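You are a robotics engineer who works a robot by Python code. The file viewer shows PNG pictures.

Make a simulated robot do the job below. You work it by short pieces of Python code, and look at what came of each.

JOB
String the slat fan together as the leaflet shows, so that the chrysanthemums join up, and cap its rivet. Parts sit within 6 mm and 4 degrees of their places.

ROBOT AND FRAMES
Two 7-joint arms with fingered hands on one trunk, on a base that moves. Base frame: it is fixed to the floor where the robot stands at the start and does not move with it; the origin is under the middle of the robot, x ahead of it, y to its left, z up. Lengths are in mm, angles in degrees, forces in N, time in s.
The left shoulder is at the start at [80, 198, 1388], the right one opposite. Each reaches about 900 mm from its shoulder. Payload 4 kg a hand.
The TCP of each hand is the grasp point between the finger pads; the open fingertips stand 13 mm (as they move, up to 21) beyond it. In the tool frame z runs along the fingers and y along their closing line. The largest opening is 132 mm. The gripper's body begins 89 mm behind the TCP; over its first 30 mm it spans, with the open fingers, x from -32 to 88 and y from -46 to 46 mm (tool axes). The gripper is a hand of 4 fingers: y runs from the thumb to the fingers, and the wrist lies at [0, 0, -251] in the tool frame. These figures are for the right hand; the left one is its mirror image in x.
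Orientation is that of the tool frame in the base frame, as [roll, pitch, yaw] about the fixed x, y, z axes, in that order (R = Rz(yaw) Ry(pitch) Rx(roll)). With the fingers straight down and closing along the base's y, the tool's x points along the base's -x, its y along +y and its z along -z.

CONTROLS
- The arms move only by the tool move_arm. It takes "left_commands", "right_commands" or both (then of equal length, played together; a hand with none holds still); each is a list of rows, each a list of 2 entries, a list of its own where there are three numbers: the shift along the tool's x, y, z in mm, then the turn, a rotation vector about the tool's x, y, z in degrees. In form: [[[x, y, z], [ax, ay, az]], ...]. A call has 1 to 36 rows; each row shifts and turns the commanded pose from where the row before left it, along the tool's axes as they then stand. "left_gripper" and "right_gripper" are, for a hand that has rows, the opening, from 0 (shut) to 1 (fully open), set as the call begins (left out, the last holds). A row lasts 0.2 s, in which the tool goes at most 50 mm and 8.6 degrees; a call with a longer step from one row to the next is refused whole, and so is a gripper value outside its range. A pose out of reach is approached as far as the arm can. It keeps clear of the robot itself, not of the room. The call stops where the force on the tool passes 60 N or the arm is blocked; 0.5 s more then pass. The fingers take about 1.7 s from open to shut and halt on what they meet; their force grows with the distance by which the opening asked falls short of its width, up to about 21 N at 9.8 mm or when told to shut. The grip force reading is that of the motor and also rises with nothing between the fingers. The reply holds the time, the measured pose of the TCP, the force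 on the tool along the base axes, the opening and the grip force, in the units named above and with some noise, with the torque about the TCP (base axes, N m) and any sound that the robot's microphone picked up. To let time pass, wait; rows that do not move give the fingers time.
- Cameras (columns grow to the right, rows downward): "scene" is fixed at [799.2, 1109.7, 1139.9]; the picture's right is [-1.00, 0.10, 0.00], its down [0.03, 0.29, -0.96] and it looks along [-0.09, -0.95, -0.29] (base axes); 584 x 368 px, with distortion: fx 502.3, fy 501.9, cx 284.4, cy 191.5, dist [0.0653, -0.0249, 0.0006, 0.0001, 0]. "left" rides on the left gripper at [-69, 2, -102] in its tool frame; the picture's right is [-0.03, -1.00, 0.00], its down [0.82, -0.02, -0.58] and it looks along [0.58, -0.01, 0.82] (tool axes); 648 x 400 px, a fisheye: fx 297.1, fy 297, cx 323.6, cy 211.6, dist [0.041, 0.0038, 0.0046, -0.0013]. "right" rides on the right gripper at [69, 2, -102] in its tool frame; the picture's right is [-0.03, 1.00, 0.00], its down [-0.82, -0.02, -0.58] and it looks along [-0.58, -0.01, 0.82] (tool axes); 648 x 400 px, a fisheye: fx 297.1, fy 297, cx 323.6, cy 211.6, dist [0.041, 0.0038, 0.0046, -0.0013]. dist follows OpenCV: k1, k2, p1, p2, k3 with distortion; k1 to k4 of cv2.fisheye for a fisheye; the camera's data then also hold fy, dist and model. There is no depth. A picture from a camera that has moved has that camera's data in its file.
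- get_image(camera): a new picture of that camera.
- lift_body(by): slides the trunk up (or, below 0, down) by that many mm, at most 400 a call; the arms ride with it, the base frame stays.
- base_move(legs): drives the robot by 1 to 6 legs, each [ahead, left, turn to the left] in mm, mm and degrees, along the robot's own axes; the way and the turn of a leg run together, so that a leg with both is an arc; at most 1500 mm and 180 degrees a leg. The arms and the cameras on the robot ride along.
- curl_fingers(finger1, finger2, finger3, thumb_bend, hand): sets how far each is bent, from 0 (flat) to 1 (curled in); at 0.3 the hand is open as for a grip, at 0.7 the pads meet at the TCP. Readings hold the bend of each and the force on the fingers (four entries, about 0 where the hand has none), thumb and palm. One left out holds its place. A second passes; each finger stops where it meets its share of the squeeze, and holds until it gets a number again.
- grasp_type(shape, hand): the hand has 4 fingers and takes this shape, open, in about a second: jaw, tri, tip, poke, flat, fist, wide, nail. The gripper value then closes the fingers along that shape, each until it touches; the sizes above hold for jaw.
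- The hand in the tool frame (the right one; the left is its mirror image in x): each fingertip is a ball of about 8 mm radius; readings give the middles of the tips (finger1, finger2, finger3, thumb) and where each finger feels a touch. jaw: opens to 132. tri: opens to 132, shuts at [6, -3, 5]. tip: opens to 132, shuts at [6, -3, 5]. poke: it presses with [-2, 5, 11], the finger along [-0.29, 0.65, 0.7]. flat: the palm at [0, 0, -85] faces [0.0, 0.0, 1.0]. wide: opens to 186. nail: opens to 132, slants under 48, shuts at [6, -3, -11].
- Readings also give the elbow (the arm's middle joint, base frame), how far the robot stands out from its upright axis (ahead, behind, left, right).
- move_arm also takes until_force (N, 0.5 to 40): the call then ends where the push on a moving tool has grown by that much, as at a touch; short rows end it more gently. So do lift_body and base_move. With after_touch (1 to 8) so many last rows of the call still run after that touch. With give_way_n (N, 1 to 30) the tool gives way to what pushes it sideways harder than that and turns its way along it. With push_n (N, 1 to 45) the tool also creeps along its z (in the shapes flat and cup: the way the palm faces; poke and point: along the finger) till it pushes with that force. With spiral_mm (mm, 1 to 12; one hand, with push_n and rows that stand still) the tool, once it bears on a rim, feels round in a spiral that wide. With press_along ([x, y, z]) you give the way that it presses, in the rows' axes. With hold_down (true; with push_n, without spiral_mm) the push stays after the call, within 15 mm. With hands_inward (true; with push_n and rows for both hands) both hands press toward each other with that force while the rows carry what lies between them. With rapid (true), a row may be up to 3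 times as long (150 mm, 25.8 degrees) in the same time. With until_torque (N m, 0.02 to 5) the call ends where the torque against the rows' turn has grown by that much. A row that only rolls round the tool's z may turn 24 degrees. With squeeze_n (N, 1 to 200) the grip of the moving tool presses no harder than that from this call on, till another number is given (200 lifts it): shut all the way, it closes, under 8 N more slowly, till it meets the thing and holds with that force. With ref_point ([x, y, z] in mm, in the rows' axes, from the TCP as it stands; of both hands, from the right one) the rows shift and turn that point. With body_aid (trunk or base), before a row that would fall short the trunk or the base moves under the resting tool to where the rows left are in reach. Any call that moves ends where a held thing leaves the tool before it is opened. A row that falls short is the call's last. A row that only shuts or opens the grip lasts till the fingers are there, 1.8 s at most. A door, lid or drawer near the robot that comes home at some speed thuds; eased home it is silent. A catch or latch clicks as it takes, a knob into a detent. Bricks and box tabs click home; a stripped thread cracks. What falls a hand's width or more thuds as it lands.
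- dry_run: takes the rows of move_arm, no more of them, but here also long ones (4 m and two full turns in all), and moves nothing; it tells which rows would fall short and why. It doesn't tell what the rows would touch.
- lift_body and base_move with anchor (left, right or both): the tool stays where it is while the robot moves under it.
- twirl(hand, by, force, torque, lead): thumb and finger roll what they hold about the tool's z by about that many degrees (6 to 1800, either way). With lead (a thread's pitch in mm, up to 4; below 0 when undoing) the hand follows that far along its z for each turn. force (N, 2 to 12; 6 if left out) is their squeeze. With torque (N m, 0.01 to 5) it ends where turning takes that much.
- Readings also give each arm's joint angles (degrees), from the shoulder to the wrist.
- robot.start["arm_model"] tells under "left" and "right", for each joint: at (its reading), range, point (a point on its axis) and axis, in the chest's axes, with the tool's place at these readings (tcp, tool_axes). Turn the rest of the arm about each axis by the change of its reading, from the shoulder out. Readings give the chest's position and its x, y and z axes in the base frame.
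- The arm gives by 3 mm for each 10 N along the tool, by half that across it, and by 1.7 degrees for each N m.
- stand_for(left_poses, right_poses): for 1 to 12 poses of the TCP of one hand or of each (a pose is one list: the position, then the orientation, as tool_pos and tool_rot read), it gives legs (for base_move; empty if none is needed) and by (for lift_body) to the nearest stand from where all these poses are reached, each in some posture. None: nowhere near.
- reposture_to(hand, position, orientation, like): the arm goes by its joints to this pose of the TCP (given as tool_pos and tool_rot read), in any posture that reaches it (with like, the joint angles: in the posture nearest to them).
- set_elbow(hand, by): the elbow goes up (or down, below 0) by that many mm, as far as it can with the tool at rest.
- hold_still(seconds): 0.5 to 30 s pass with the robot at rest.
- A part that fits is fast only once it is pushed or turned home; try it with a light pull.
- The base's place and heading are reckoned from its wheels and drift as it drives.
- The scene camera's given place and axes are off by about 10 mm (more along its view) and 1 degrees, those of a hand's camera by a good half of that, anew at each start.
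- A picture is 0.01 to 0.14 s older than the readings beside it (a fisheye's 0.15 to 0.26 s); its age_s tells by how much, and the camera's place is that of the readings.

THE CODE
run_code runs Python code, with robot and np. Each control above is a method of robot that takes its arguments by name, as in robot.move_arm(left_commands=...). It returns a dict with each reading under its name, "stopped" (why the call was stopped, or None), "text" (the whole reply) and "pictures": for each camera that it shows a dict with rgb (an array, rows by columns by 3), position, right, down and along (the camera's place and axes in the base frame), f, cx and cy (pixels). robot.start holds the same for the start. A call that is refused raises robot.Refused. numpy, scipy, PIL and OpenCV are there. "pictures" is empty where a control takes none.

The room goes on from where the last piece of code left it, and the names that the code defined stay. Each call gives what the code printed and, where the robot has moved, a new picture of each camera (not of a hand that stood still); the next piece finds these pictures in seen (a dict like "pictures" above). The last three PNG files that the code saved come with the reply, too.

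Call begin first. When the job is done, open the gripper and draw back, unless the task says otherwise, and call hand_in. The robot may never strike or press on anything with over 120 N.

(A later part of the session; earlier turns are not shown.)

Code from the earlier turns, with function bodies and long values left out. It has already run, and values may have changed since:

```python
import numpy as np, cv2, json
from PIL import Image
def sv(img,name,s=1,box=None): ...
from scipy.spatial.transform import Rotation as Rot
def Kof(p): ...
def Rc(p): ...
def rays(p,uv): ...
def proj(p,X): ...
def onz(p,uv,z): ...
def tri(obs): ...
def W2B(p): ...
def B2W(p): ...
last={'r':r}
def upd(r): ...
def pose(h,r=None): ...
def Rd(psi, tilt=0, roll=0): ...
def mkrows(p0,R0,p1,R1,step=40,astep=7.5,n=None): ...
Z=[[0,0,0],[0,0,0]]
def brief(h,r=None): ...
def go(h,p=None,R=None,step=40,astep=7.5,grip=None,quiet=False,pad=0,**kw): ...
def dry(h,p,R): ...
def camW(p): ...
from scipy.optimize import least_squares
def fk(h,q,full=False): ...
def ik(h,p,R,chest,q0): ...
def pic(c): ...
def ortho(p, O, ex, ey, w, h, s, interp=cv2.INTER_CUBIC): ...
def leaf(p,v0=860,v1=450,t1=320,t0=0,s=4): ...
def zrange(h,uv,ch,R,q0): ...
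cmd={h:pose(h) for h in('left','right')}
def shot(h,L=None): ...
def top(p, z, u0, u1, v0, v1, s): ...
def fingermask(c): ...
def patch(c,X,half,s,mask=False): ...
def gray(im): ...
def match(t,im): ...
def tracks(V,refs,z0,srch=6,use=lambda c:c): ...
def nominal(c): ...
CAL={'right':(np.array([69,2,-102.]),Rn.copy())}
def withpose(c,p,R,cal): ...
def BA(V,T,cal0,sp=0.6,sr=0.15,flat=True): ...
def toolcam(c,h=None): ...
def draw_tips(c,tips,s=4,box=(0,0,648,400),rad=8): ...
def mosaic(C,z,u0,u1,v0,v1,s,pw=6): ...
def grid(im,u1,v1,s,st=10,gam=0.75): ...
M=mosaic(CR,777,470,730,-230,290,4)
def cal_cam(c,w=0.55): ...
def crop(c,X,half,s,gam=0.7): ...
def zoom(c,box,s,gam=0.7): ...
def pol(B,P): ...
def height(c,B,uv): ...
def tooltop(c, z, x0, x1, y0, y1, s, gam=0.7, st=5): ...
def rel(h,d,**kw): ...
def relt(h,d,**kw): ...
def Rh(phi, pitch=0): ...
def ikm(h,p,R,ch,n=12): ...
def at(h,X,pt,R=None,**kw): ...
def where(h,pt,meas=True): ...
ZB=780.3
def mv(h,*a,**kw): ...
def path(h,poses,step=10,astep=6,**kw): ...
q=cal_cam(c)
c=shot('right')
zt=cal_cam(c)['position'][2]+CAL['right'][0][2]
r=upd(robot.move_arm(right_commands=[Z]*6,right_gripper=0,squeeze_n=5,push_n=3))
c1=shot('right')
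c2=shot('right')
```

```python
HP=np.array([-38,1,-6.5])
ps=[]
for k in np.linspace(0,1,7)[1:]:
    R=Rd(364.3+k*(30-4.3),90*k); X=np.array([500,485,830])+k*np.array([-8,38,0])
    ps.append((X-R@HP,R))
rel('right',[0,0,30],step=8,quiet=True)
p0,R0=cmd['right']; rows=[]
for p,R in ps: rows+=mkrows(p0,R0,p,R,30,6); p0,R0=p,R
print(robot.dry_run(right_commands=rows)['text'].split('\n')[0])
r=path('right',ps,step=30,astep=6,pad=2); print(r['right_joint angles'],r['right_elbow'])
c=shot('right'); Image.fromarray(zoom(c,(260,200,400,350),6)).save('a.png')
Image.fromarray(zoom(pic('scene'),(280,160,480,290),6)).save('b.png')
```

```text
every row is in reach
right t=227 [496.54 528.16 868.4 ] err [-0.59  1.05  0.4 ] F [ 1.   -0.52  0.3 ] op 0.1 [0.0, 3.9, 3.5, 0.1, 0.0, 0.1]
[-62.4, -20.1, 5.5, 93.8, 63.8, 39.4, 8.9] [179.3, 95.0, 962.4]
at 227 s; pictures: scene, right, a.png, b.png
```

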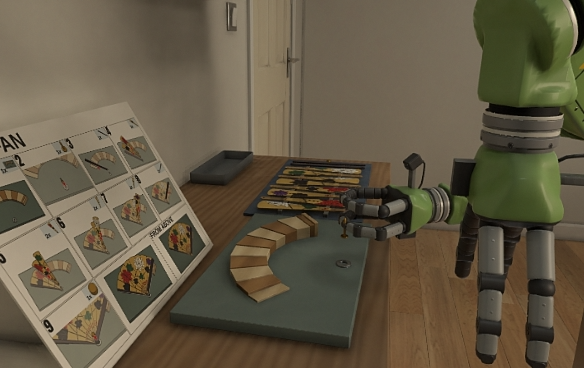

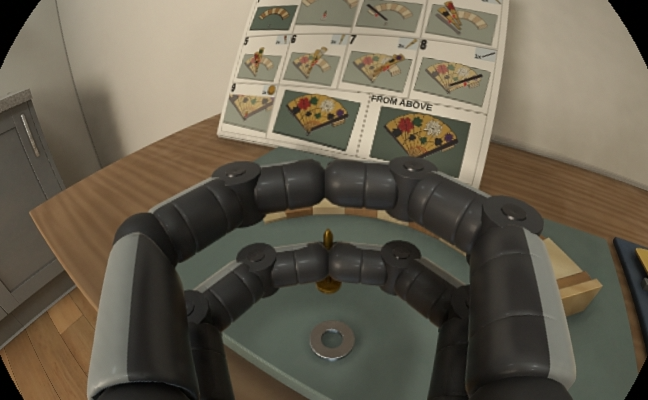

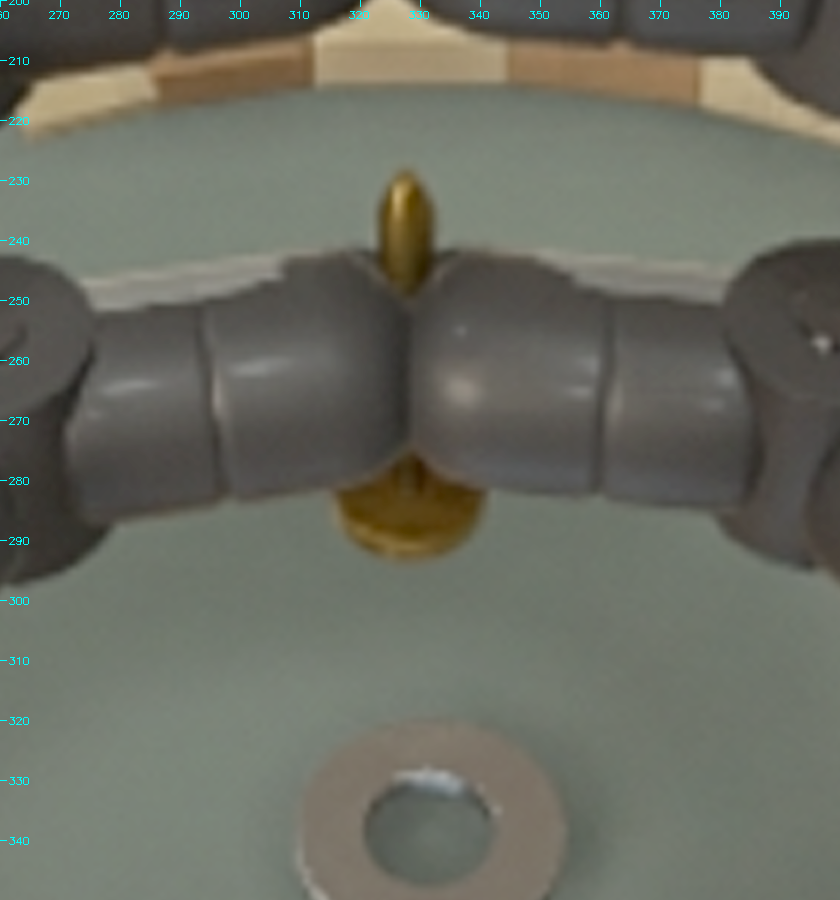

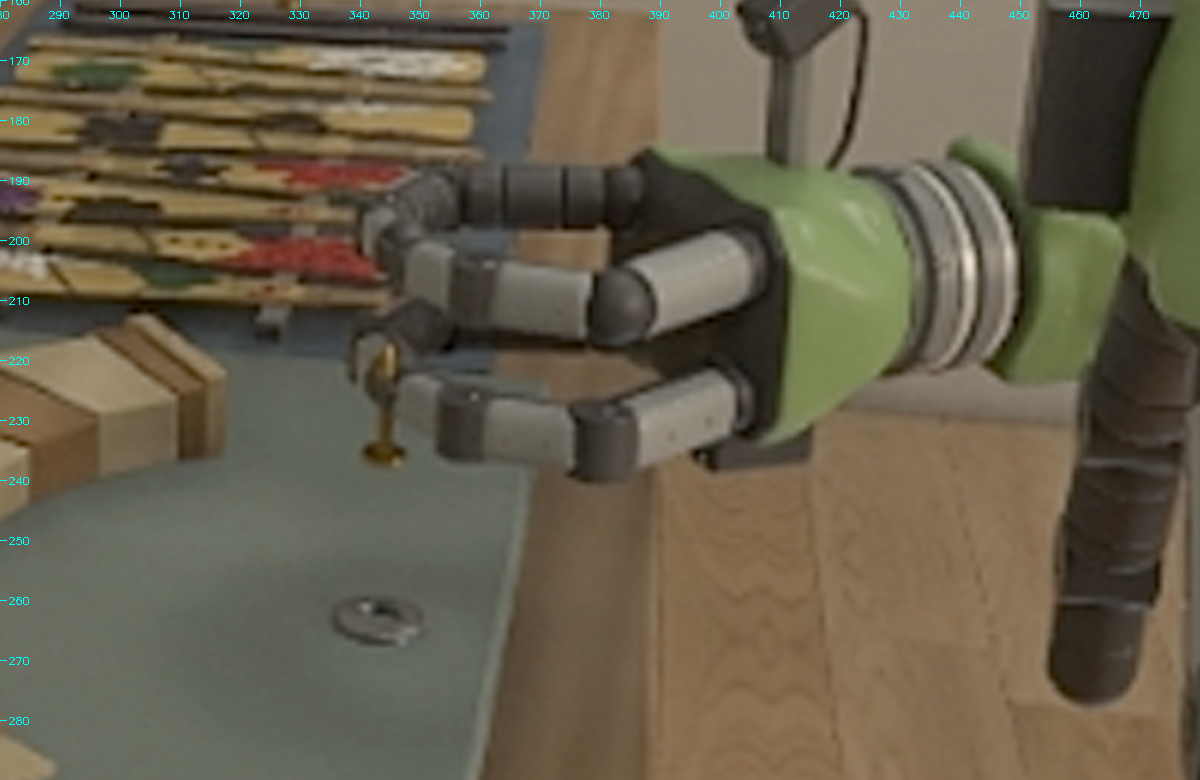

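```python
at('right',[492,522,797],HP,step=8,pad=2)
at('right',[492,522,787],HP,step=3,pad=3)
c=shot('right')
def toolplane_x(c,x,y0,y1,z0,z1,s,gam=0.7):
    q=toolcam(c); im=ortho(q,[x,y0,z1],[0,1,0],[0,0,-1],y1-y0,z1-z0,s); im=(255*(im/255.)**gam).astype(np.uint8).copy()
    for z in range(z0,z1):
        if z%5==0: k=int((z1-z)*s); cv2.line(im,(0,k),(6,k),(0,255,255),1); cv2.putText(im,str(z),(8,k+4),0,0.35,(0,255,255),1)
    for y in range(y0,y1):
        if y%5==0: k=int((y-y0)*s); cv2.line(im,(k,0),(k,6),(0,255,255),1); cv2.putText(im,str(y),(k-8,18),0,0.35,(0,255,255),1)
    return im
zt=pose('right')[0][2]
Image.fromarray(np.hstack([toolplane_x(c,-35.5,-20,20,-28,12,15),toolplane_x(c,783-zt,-20,20,-28,12,15)])).save('a.png')
Image.fromarray(zoom(pic('scene'),(320,230,400,280),14)).save('b.png')
```

```text
right t=228 p [495.91 528.17 834.3 ] err [-1.22  2.06 -0.7  -0.29  0.08 -0.1 ] F [-0.15  0.79 -0.3 ] op 0.1 gf 4.9 stop None chest 1292.2
right t=230 p [496.84 524.58 825.5 ] err [-0.3  -1.57  0.51 -0.33  0.08 -0.08] F [-0.78  0.8  -0.2 ] op 0.1 gf 5.2 stop None chest 1292.2
at 230 s; pictures: scene, right, a.png, b.png
```

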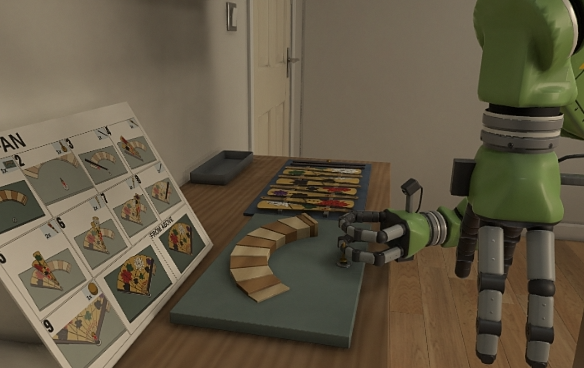

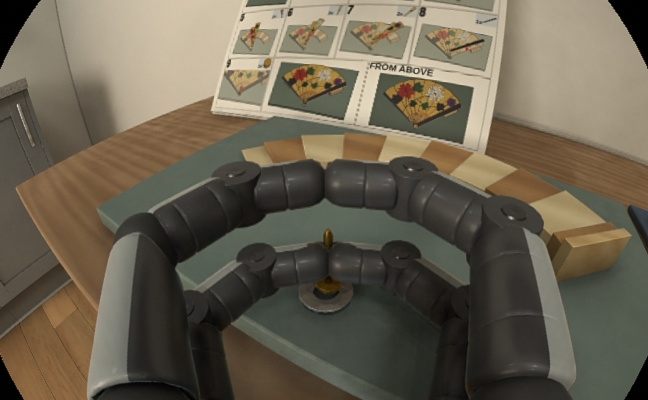

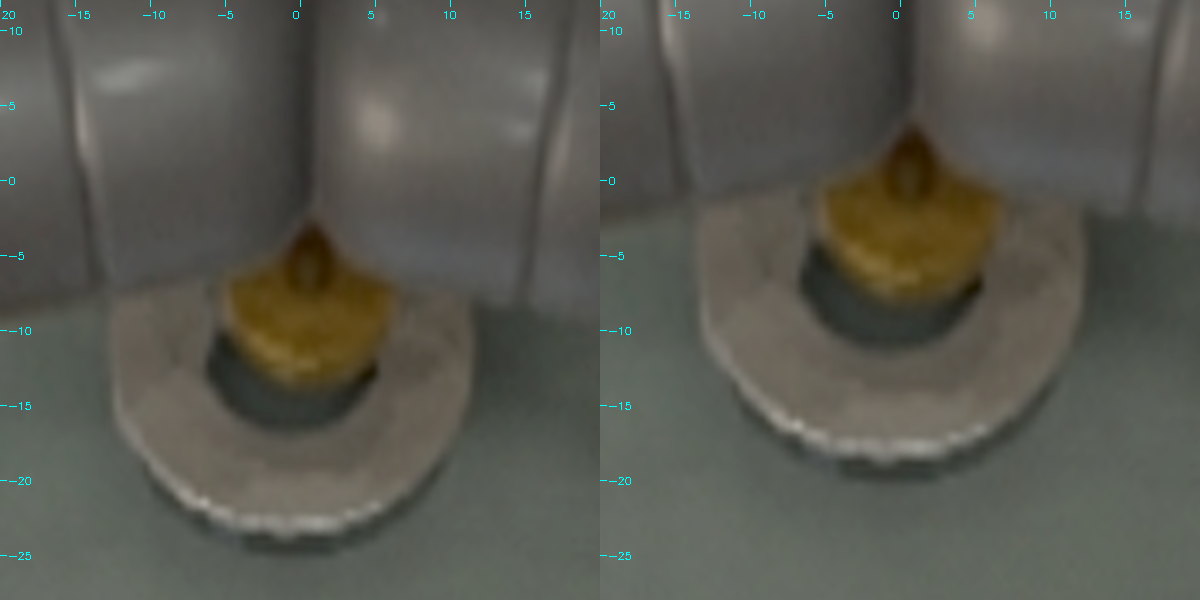

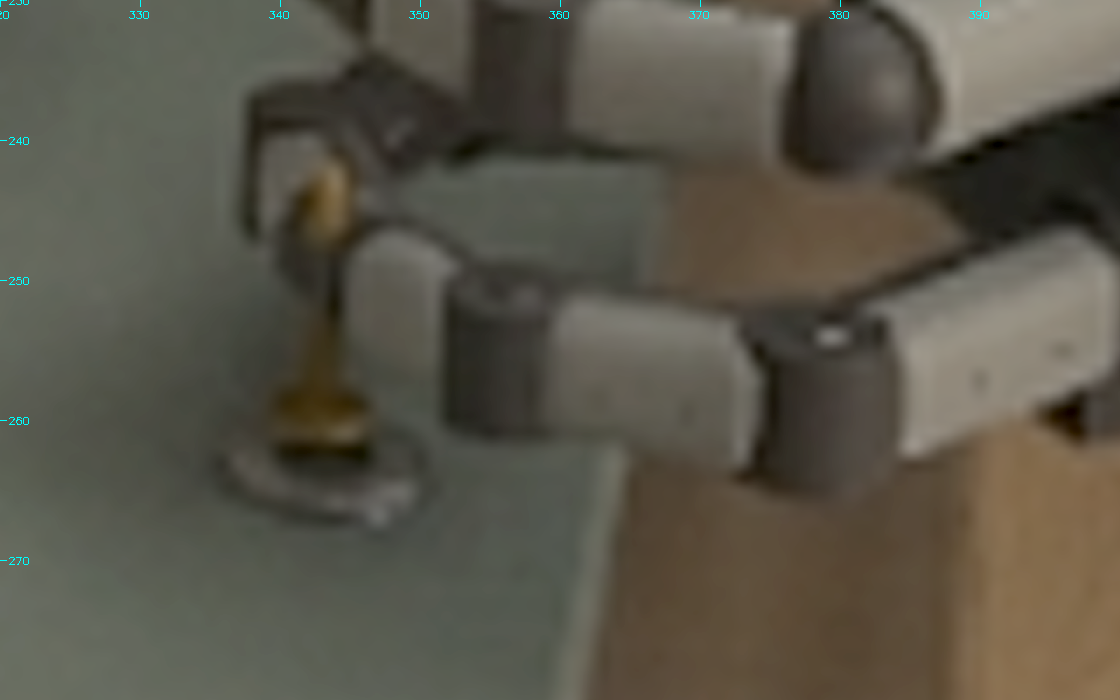

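```python
relt('right',[-1.5,-1.15,1.2],step=1,pad=3)
def look_riv(name='a.png'):
    c=shot('right'); zt=pose('right')[0][2]
    Image.fromarray(np.hstack([toolplane_x(c,-35.5,-20,20,-28,12,15),zoom(pic('scene'),(325,235,365,275),15)])).save(name)
look_riv('a.png')
for i in range(5):
    r=rel('right',[0,0,-1.0],pad=3,quiet=True); print(pose('right')[0],B2W(r['right_mean force']),r['right_finger forces'],r['right_torque'])
    if r['right_mean force'][2]>1.0: break
look_riv('b.png')
```

```text
right t=231 p [498.91 527.65 823.8 ] err [ 1.39  0.38  0.16 -0.26  0.07 -0.06] F [0.23 0.28 0.  ] op 0.1 gf 5.4 stop None chest 1292.2
[496.62 527.24 821.1 ] [ 0.32 -0.13 -0.12] [0.1, 4.1, 3.7, 0.0, 0.1, 0.0] [-0.03, 0.01, -0.03]
[497.81 528.14 820.9 ] [-0.42 -0.34  1.12] [0.0, 4.9, 4.6, 0.0, 0.0, 0.1] [-0.03, 0.02, 0.0]
at 233 s; pictures: scene, right, a.png, b.png
```

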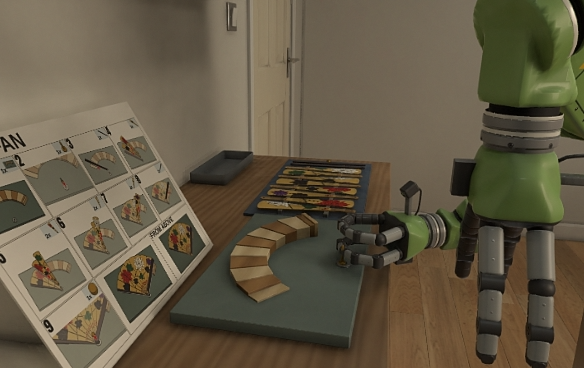

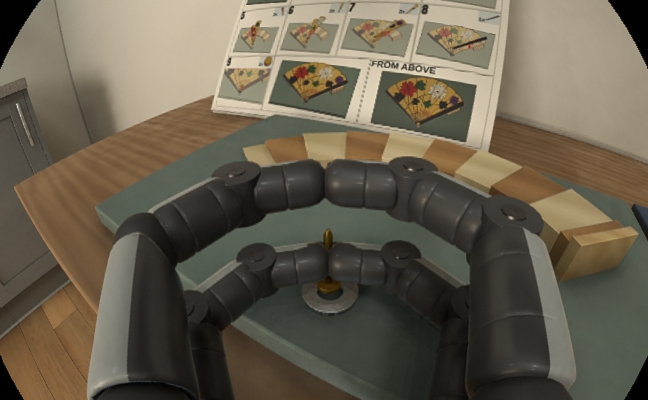

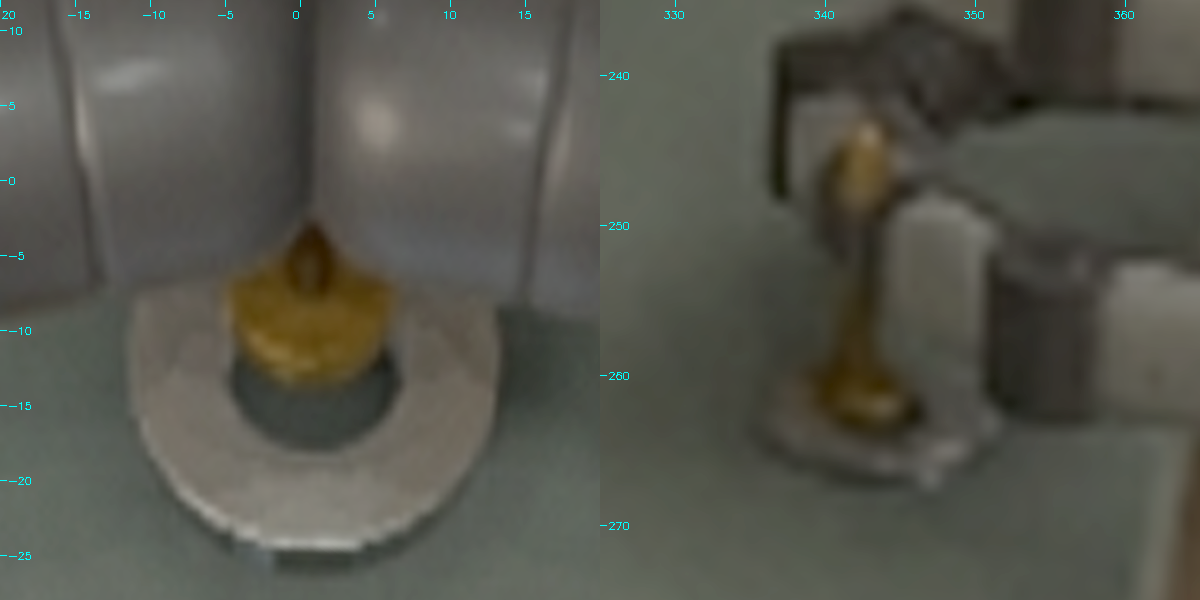

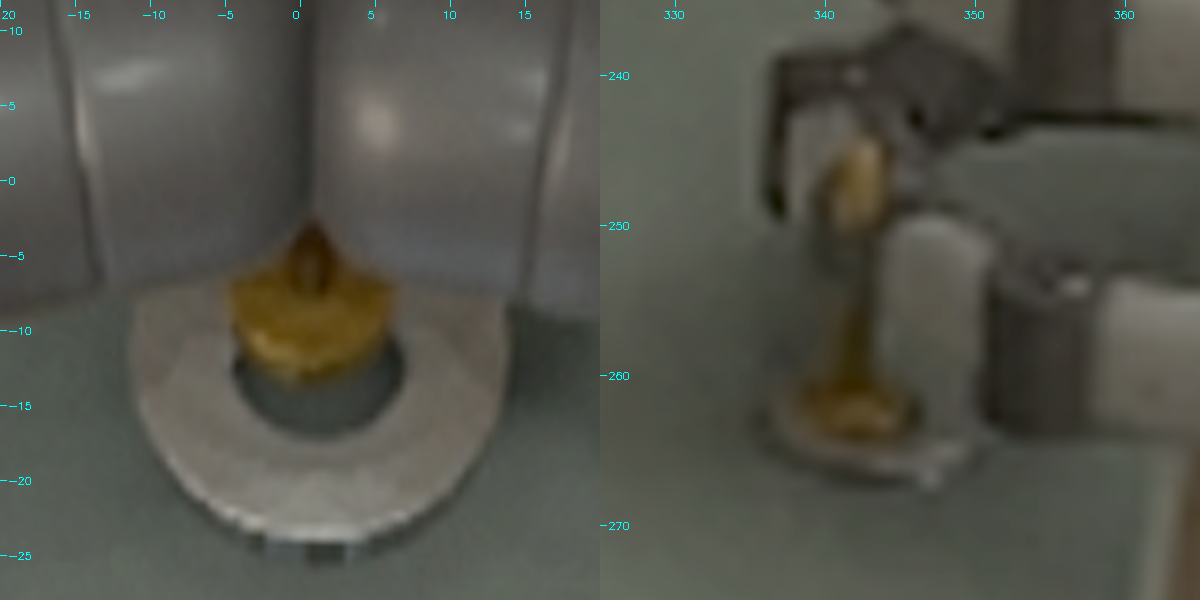

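```python
relt('right',[1.0,0,0],pad=1,quiet=True)
relt('right',[0,0.6,-3.3],step=1.2,pad=3)
look_riv('a.png')
r=rel('right',[0,0,-1.2],pad=3,quiet=True); print(pose('right')[0],B2W(r['right_mean force']),r['right_finger forces'])
look_riv('b.png')
```

```text
right t=235 p [494.48 525.73 822.3 ] err [-0.52 -0.62  0.14  0.01 -0.   -0.15] F [ 0.16  0.16 -0.7 ] op 0.1 gf 5.1 stop None chest 1292.2
[494.1  525.29 822.3 ] [0.18 0.1  0.65] [0.0, 5.1, 4.7, 0.0, 0.0, 0.0]
at 236 s; pictures: scene, right, a.png, b.png
```

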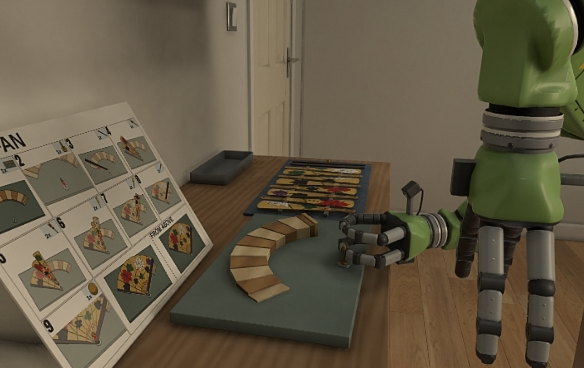

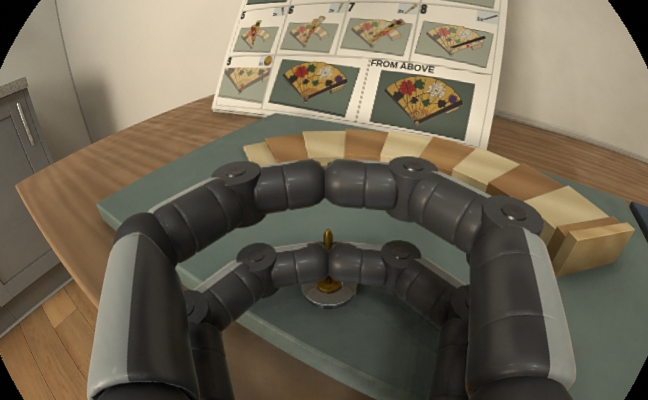

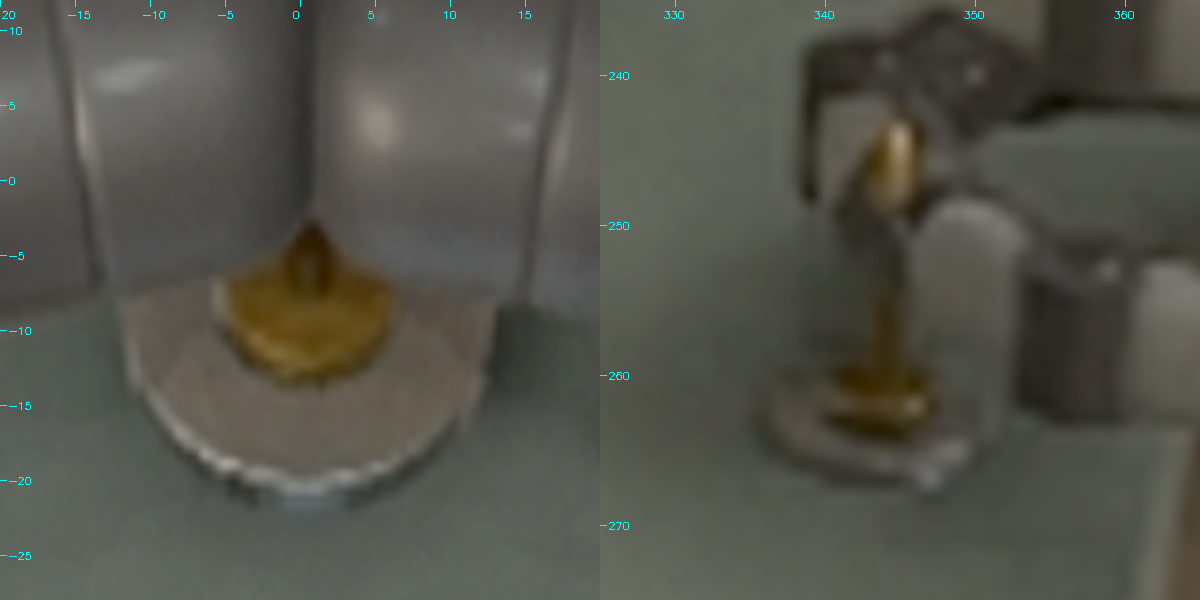

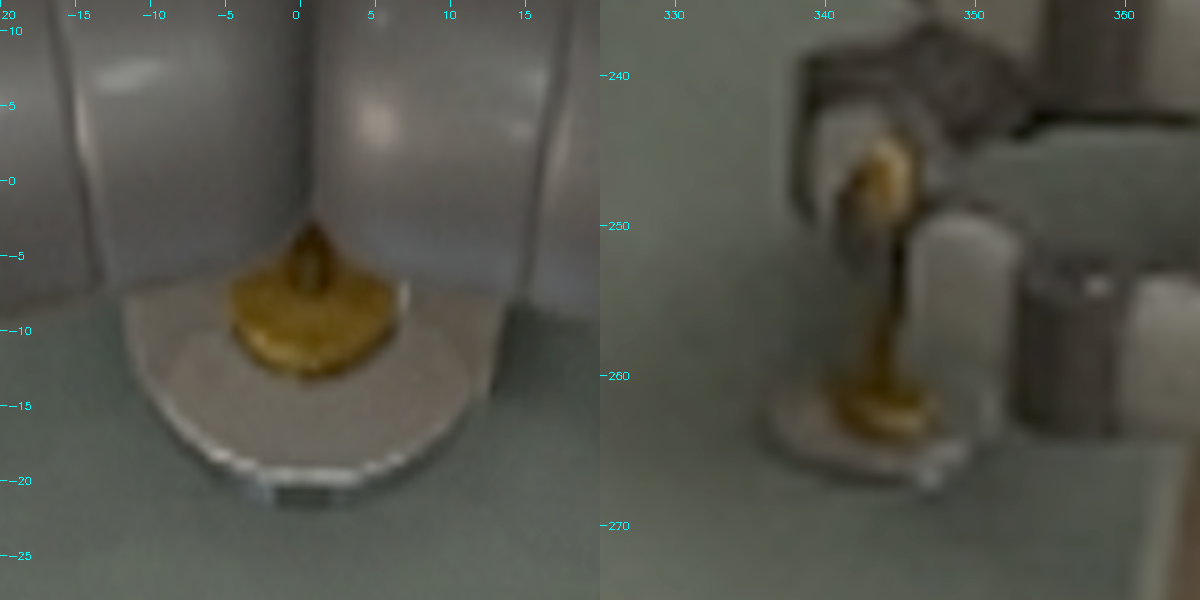

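```python
r=relt('right',[0,0.35,1.1],step=0.6,pad=3); print(r['right_mean force'],r['right_finger forces'])
r=rel('right',[0,0,-1.2],pad=3,quiet=True); print(pose('right')[0],B2W(r['right_mean force']),r['right_finger forces'])
look_riv('a.png')
```

```text
right t=237 p [494.1  525.29 822.3 ] err [-1.65 -0.85  0.91 -0.05  0.01  0.06] F [1.37 0.64 1.4 ] op 0.1 gf 5.0 stop None chest 1292.2
[0.27, -0.32, 0.72] [0.0, 5.0, 4.7, 0.0, 0.1, 0.1]
[495.54 524.7  821.  ] [-0.18 -0.22 -0.26] [0.0, 5.0, 4.7, 0.0, 0.0, 0.0]
at 238 s; pictures: scene, a.png
```

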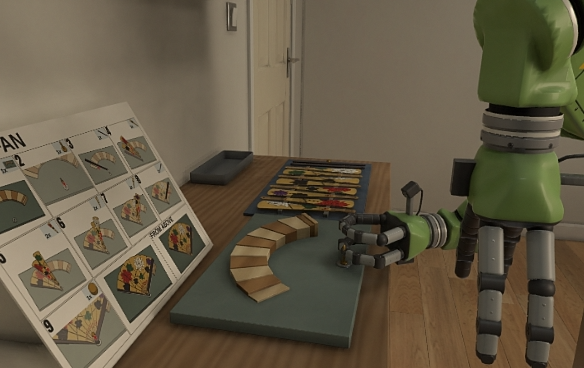

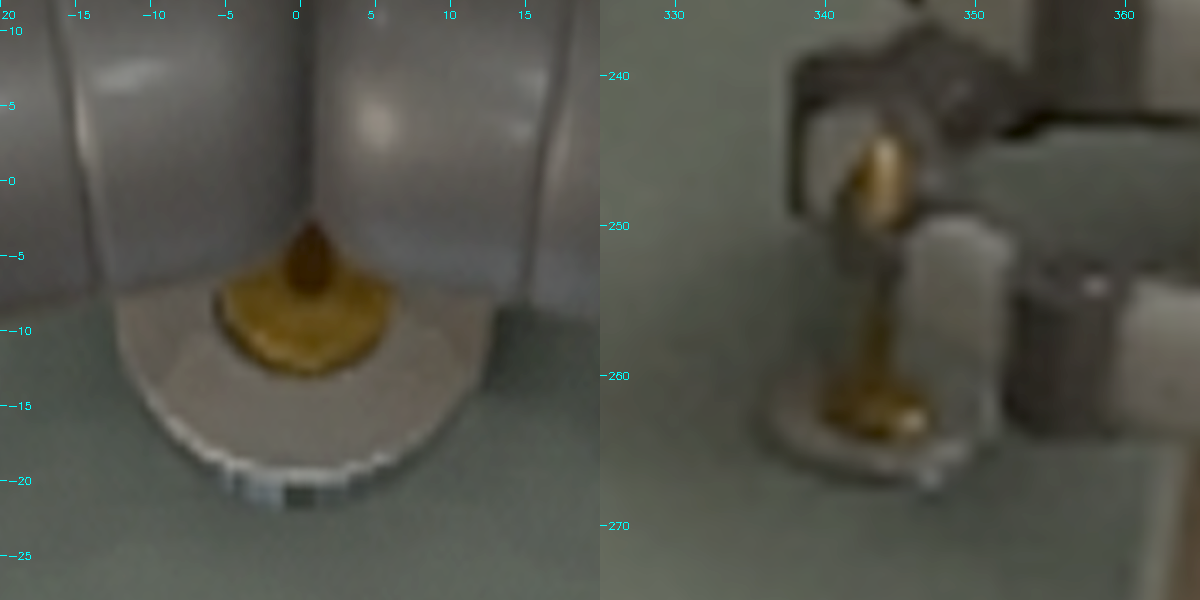

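```python
for i in range(4):
    r=rel('right',[0,0,-1.0],pad=3,quiet=True); print(pose('right')[0],B2W(r['right_mean force']),r['right_finger forces'],[l for l in r['text'].split('\n') if 'sound' in l or 'hear' in l])
    if r['right_mean force'][2]>1.5: break
look_riv('a.png')
```

```text
[495.   526.41 819.8 ] [0.25 0.66 0.13] [0.1, 5.4, 5.2, 0.0, 0.0, 0.0] []
[495.12 526.35 818.8 ] [0.4  0.3  2.13] [0.1, 5.5, 5.1, 0.0, 0.0, 0.1] []
at 239 s; pictures: scene, right, a.png
```

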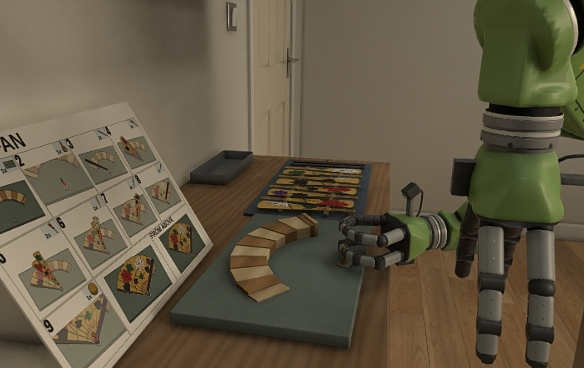

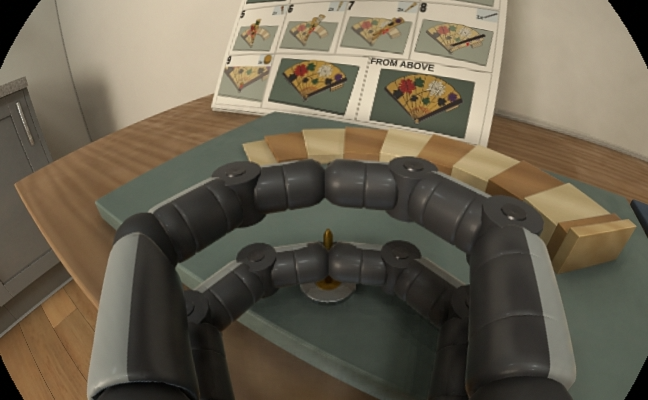

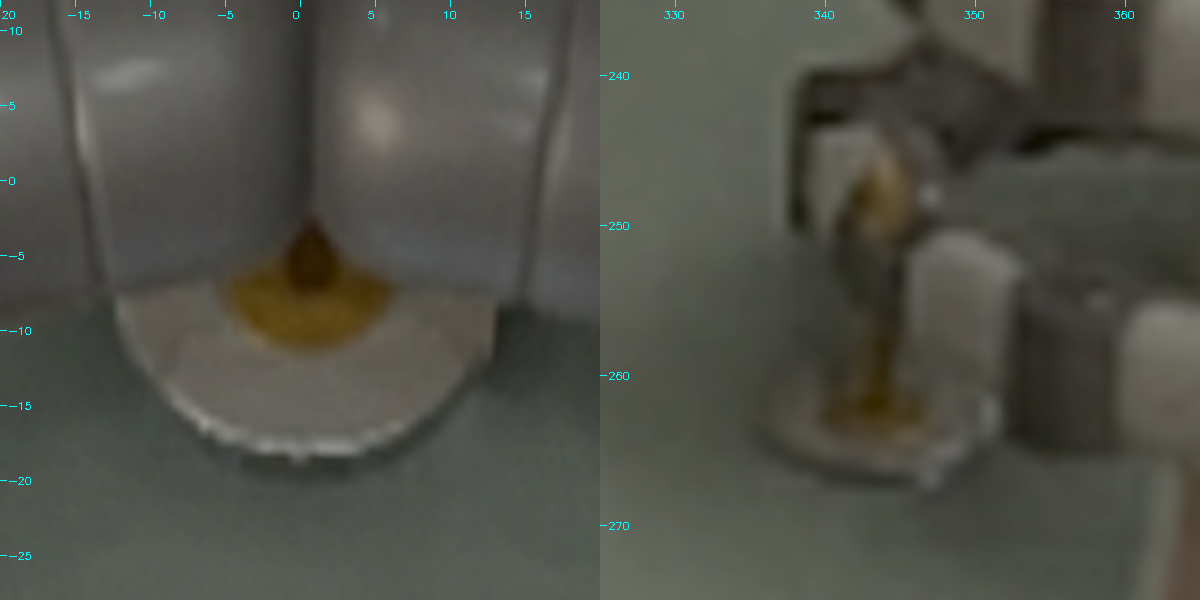

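```python
def extra(r): 
    return [l for l in r['text'].split('\n') if not l.startswith(('left_','right_','time','trunk','robot x','stands','chest','right joints','left joints'))]
for i in range(2):
    r=rel('right',[0,0,-1.0],pad=3,quiet=True); print(pose('right')[0],B2W(r['right_mean force']),r['right_finger forces'],extra(r))
r=rel('right',[0,0,1.5],pad=2,quiet=True); print(B2W(r['right_mean force']))
r=mv('right',grip=0.1,pad=5); print(extra(r))
look_riv('a.png')
relt('right',[10,0,-30],step=6,grip=0.2,pad=1)
look_riv('b.png')
```

```text
[495.03 526.32 818.8 ] [0.41 0.77 3.57] [0.1, 5.4, 5.2, 0.1, 0.1, 0.0] []
[495.25 526.6  818.9 ] [0.39 0.69 5.52] [0.1, 5.3, 5.0, 0.0, 0.0, 0.0] ['heard: snap']
[-0.43  0.99  1.91]
right t=244 p [496.41 525.6  817.2 ] err [ 1.12 -0.54 -1.22  0.07 -0.11 -0.09] F [ 1.03 -0.93  0.8 ] op 12.2 gf 0.0 stop None chest 1292.2
[]
right t=246 p [471.   511.77 827.  ] err [ 1.41  0.63 -1.17  0.06 -0.09  0.13] F [-0.38 -0.12  1.3 ] op 25.0 gf 0.1 stop None chest 1292.2
at 246 s; pictures: scene, right, a.png, b.png
```

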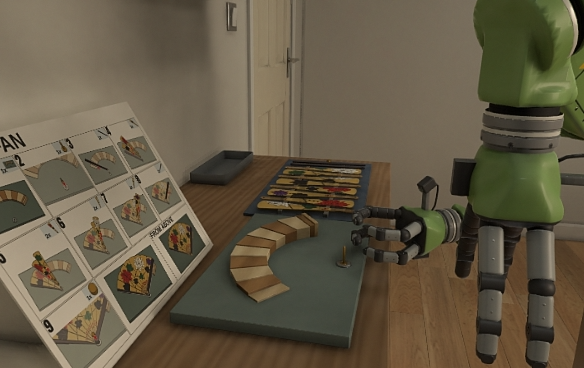

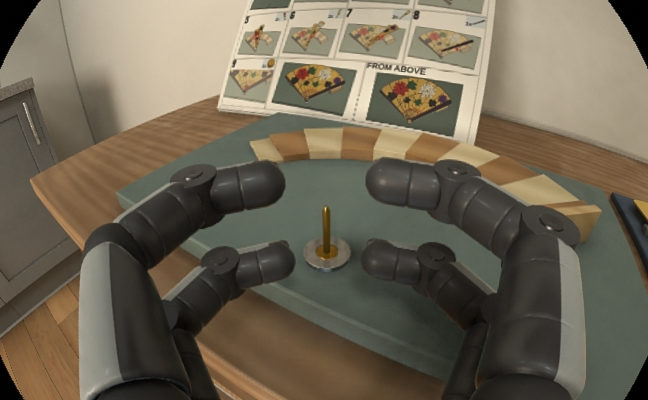

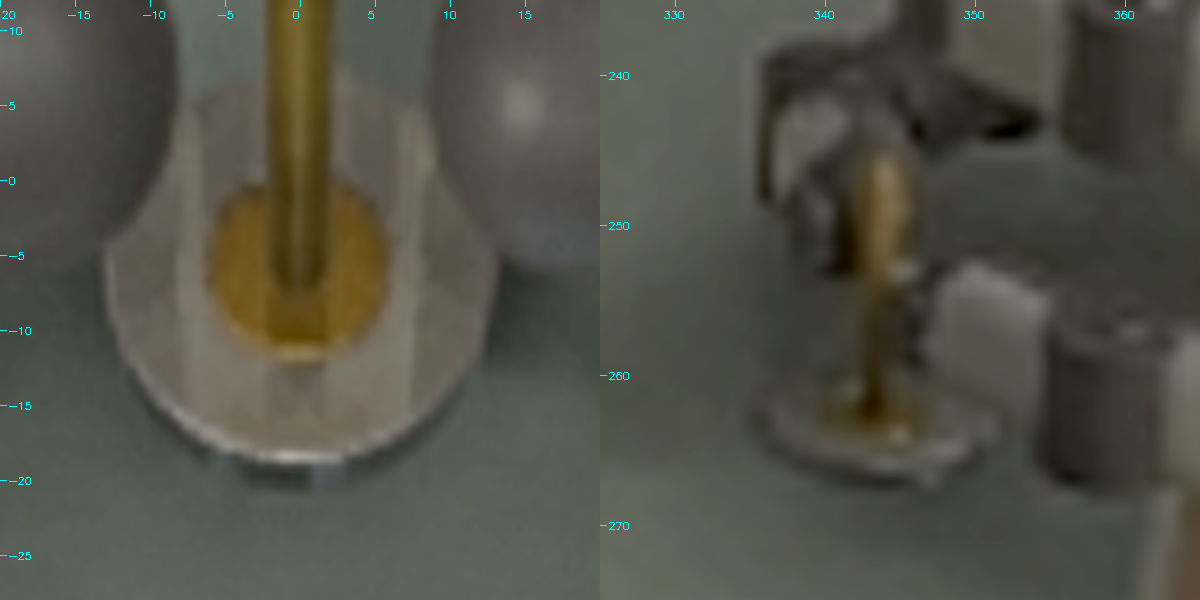

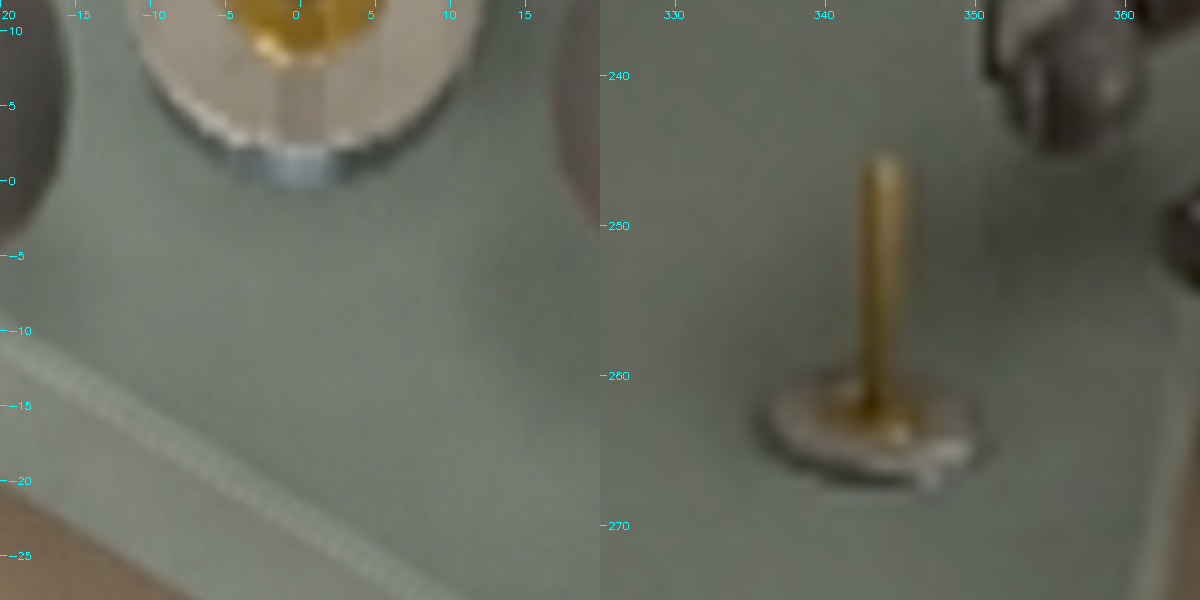

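```python
rel('right',[0,-10,50],step=20,quiet=True)
ps=[]
for k in np.linspace(1,0,7)[1:]:
    R=Rd(364.3+k*(30-4.3),90*k); ps.append((np.array([470,500,877])*k+(1-k)*np.array([520,480,870]),R))
path('right',ps,step=30,astep=7)
mv('right',[530,500,860],Rd(272),quiet=True)
r=upd(robot.grasp_type(shape='jaw',hand='right'))
VPn=[]
for p,psi in(([535,523,850],180),([505,523,840],180),([545,523,835],180)):
    mv('right',p,Rd(psi),pad=3); shot('right',VPn)
CPn=[cal_cam(c) for c in VPn]
ims=[crop(c,[492,523,800],40,6) for c in CPn]; print([i[1] for i in ims])
Image.fromarray(np.hstack([i[0] for i in ims])).save('a.png')
print(last['r']['right_joint angles'])
```

```text
right t=251 [519.54 481.12 869.7 ] err [-0.46  1.12 -0.3 ] F [ 0.89  0.49 -0.9 ] op 25.1 [0.0, 0.0, 0.1, 0.0, 0.0, 0.0]
right t=259 p [536.11 523.82 849.1 ] err [ 1.11  0.82 -0.9  -0.3   0.2  -0.3 ] F [0.48 0.47 1.2 ] op 131.9 gf 0.1 stop None chest 1289.1
right t=260 p [506.97 523.08 840.7 ] err [ 1.97  0.08  0.7  -0.3   0.1  -0.1 ] F [-0.66  0.1  -0.4 ] op 131.9 gf 0.1 stop None chest 1289.5
right t=262 p [544.16 523.23 833.8 ] err [-0.84  0.23 -1.2   0.2  -0.3   0.  ] F [0.45 0.56 0.4 ] op 131.9 gf 0.1 stop None chest 1289.5
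[(281, 36), (284, 98), (281, 21)]
[-41.0, 24.5, 8.1, 77.7, 124.5, 142.0, 75.5]
at 262 s; pictures: scene, right, a.png
```

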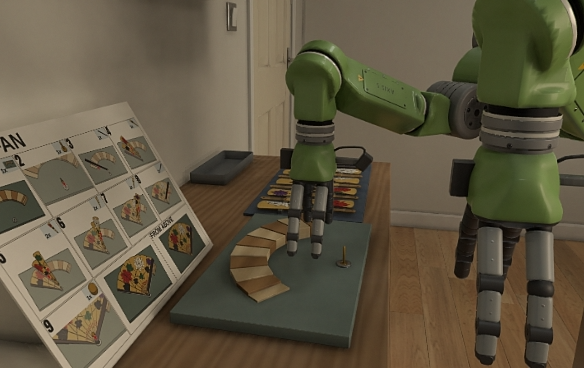

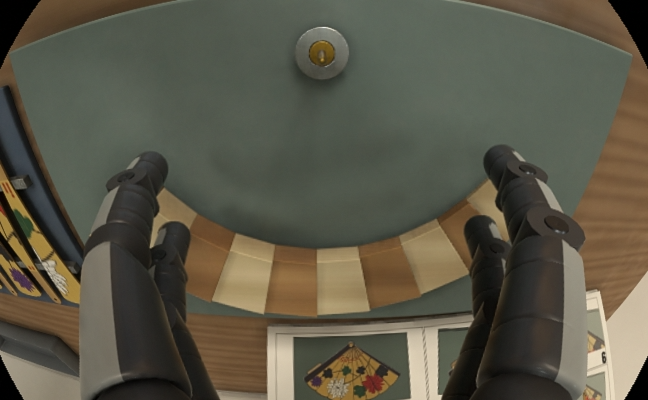

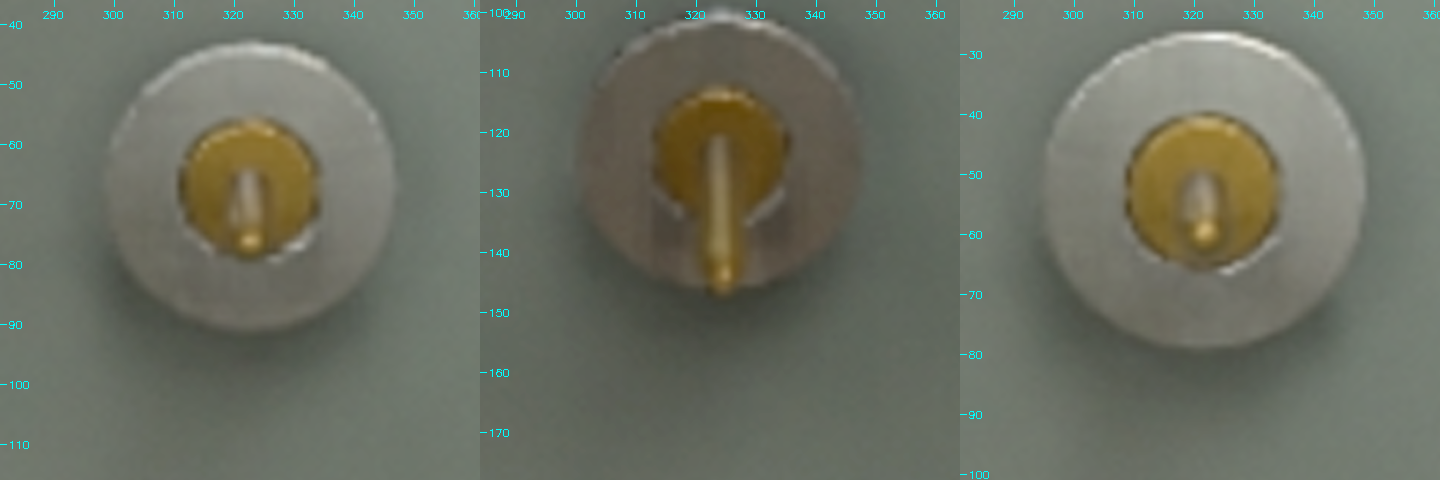

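```python
print(tri(list(zip(CPn,[(322.7,67.2),(324,123),(321.6,52.8)]))))
print(tri(list(zip(CPn,[(322.7,76.6),(324.6,145.5),(322,59.8)]))))
ZS=777.8   # top of the slats on the rails
Mg=gray(M); MU,MV,MS=730,290,4
hsv=cv2.cvtColor(M,cv2.COLOR_RGB2HSV)
bgm=cv2.morphologyEx(((hsv[...,0]>85)&(hsv[...,0]<125)&(hsv[...,1]>30)).astype(np.uint8),cv2.MORPH_OPEN,np.ones((5,5)))
okm=(cv2.dilate(bgm,np.ones((29,29)))==0).astype(np.uint8); okm[:,(MV+122)*4:]=0; okm[:80]=0; okm[-60:]=0; okm[:,:70]=0
FT=cv2.goodFeaturesToTrack(Mg,260,0.03,26,mask=okm,blockSize=13).reshape(-1,2).round().astype(int)
HOLES={5:(496.5,245),2:(705.3,198.5),8:(496.5,148.5),3:(706.5,100.3),1:(496.9,51.7),7:(705.8,4.5),4:(499.6,-46.6),6:(706.8,-93.5),'gi':(497.3,-136.3),'go':(497.6,-170.2)}
FT=np.vstack([FT,[[int(round((MV-v)*4)),int(round((MU-u)*4))] for u,v in HOLES.values()]])
FX=np.c_[MU-FT[:,1]/4,MV-FT[:,0]/4,np.full(len(FT),ZS)]
print(len(FX))
def refine(c,use=None,verbose=True):
    q=cal_cam(c); h=c['hand']
    for it in range(2):
        Xs=[];Us=[]; sr=4 if it==0 else 2
        for i,(x,y) in enumerate(FT):
            X=FX[i]; d=X-q['position']
            if use is not None and not use(X): continue
            if np.linalg.norm(d)>240 or -d[2]/np.linalg.norm(d)<0.55: continue
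            uv=proj(q,X)[0]
            if not(14<uv[0]<634 and 14<uv[1]<386): continue
            v,dx,dy=match(Mg[y-18:y+19,x-18:x+19],gray(patch(q,X,4.5+sr,4)))
            if v>0.85: Xs.append(X);Us.append(proj(q,X+[-dy/4,-dx/4,0])[0])
        Xs=np.array(Xs);Us=np.array(Us); p0,R0=c['meas']
        def mk(x): return withpose(c,p0+x[:3],Rot.from_rotvec(np.radians(x[3:])).as_matrix()@R0,CAL[h])
        s=least_squares(lambda x:np.r_[(proj(mk(x),Xs)-Us).ravel()/0.4,x[:3]/2,x[3:]/0.15],np.zeros(6),loss='soft_l1')
        q=mk(s.x)
    q['vp']=p0+s.x[:3]; q['vR']=Rot.from_rotvec(np.radians(s.x[3:])).as_matrix()@R0
    if verbose: print('refine n',len(Xs),'d',s.x,'med',np.median(np.abs(s.fun[:-6]))*.4,'vp',q['vp'])
    return q
mv('right',[545,300,860],Rd(180),grip=0.2,quiet=True)
mv('right',[550.6,-174,830],Rd(179.8))
mv('right',[550.6,-174,800],Rd(179.8),step=10,pad=3)
c=shot('right'); q=refine(c)
Image.fromarray(tooltop(c,q['vp'][2]-ZS,-50,70,-50,70,8)).save('a.png')
```

```text
(array([490.31, 523.3 , 781.05]), [[-0.7, -0.0], [0.4, -0.0], [0.3, 0.0]])
(array([490.08, 523.39, 814.19]), [[-0.8, -0.3], [0.3, 0.0], [0.5, 0.3]])
229
right t=266 p [ 549.85 -178.29  828.7 ] err [-0.75 -4.29 -1.3   0.4   0.1   0.2 ] F [-0.18  0.57  0.1 ] op 25.4 gf 0.0 stop None chest 1312.8
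right t=268 p [ 550.64 -175.83  798.7 ] err [ 0.04 -1.83 -1.3   0.1  -0.    0.1 ] F [-0.25  0.45  0.4 ] op 25.4 gf 0.1 stop None chest 1305.7
refine n 34 d [ 0.94 -0.36  1.18 -0.   -0.01  0.09] med 0.024305481269664142 vp [ 551.58 -176.19  799.88]
at 268 s; pictures: scene, right, a.png
```

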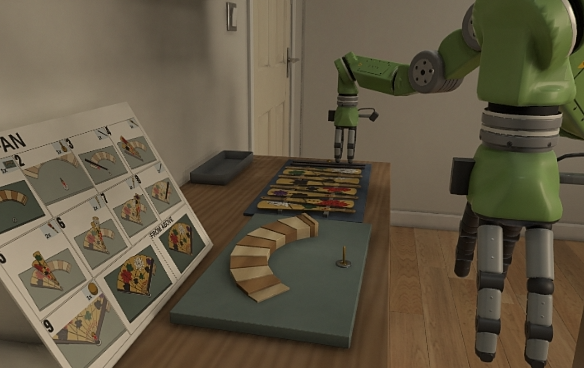

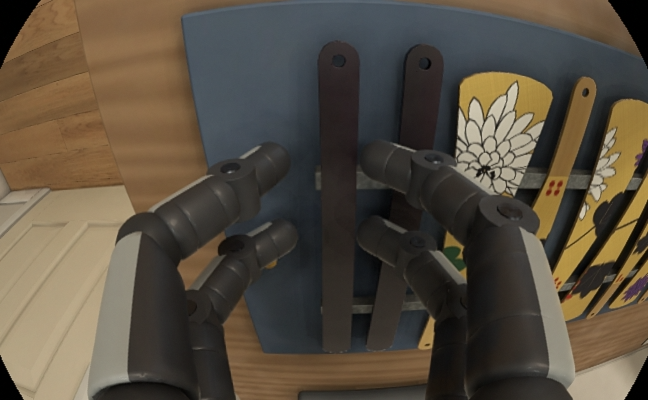

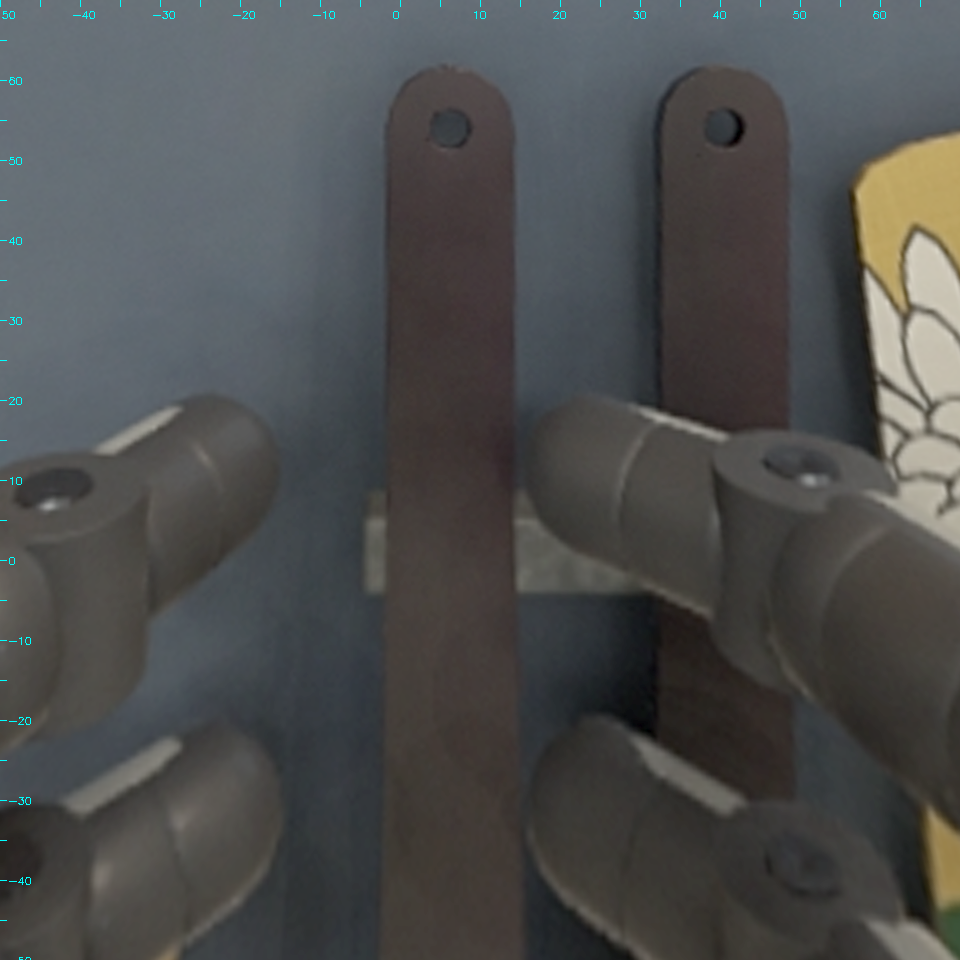

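```python
def vgo(h,q,target,R=None,**kw):
    # move by the difference between the wanted place and the place seen
    return mv(h,cmd[h][0]+np.array(target,float)-q['vp'],R,**kw)
vgo('right',q,[551.3,-174.0,787],step=3,pad=2); print(last['r']['right_finger forces'])
rel('right',[0,6,0],step=1.5,pad=2); print(last['r']['right_finger forces'])
rel('right',[0,-2.3,0],step=1.5,pad=3)
c=shot('right'); q=refine(c)
vgo('right',q,[551.3,-170.5,782.3],step=2,pad=3); print(last['r']['right_finger forces'])
c=shot('right'); q=refine(c)
Image.fromarray(tooltop(c,q['vp'][2]-ZS,-50,70,-50,70,8)).save('a.png')
```

```text
right t=270 p [ 550.4  -170.77  787.2 ] err [ 0.07  1.59  0.47  0.08 -0.    0.08] F [0.1  0.35 1.  ] op 25.4 gf 0.1 stop None chest 1305.7
[0.0, 0.0, 0.1, 0.1, 0.0, 0.0]
right t=271 p [ 549.94 -165.35  786.  ] err [-0.41  0.53 -0.87  0.06 -0.    0.06] F [0.04 0.54 0.5 ] op 25.1 gf 0.1 stop None chest 1305.7
[0.0, 0.5, 0.0, 0.0, 0.0, 0.1]
right t=272 p [ 550.27 -168.71  784.8 ] err [ 0.04 -0.69 -1.81  0.05 -0.    0.05] F [ 0.44 -0.39  0.7 ] op 25.2 gf 0.1 stop None chest 1305.7
refine n 5 d [ 0.26  0.98  0.13 -0.   -0.03  0.02] med 0.04803391497273424 vp [ 550.53 -167.74  784.93]
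right t=273 p [ 550.18 -170.42  782.  ] err [-0.83  0.58 -1.44  0.04 -0.    0.04] F [0.04 0.85 0.  ] op 25.2 gf 0.1 stop None chest 1305.7
[0.0, 0.1, 0.1, 0.1, 0.1, 0.1]
refine n 14 d [ 3.7  -3.63 -3.46  2.74  0.21  1.38] med 0.5385545131909169 vp [ 553.89 -174.05  778.54]
at 273 s; pictures: scene, right, a.png
```

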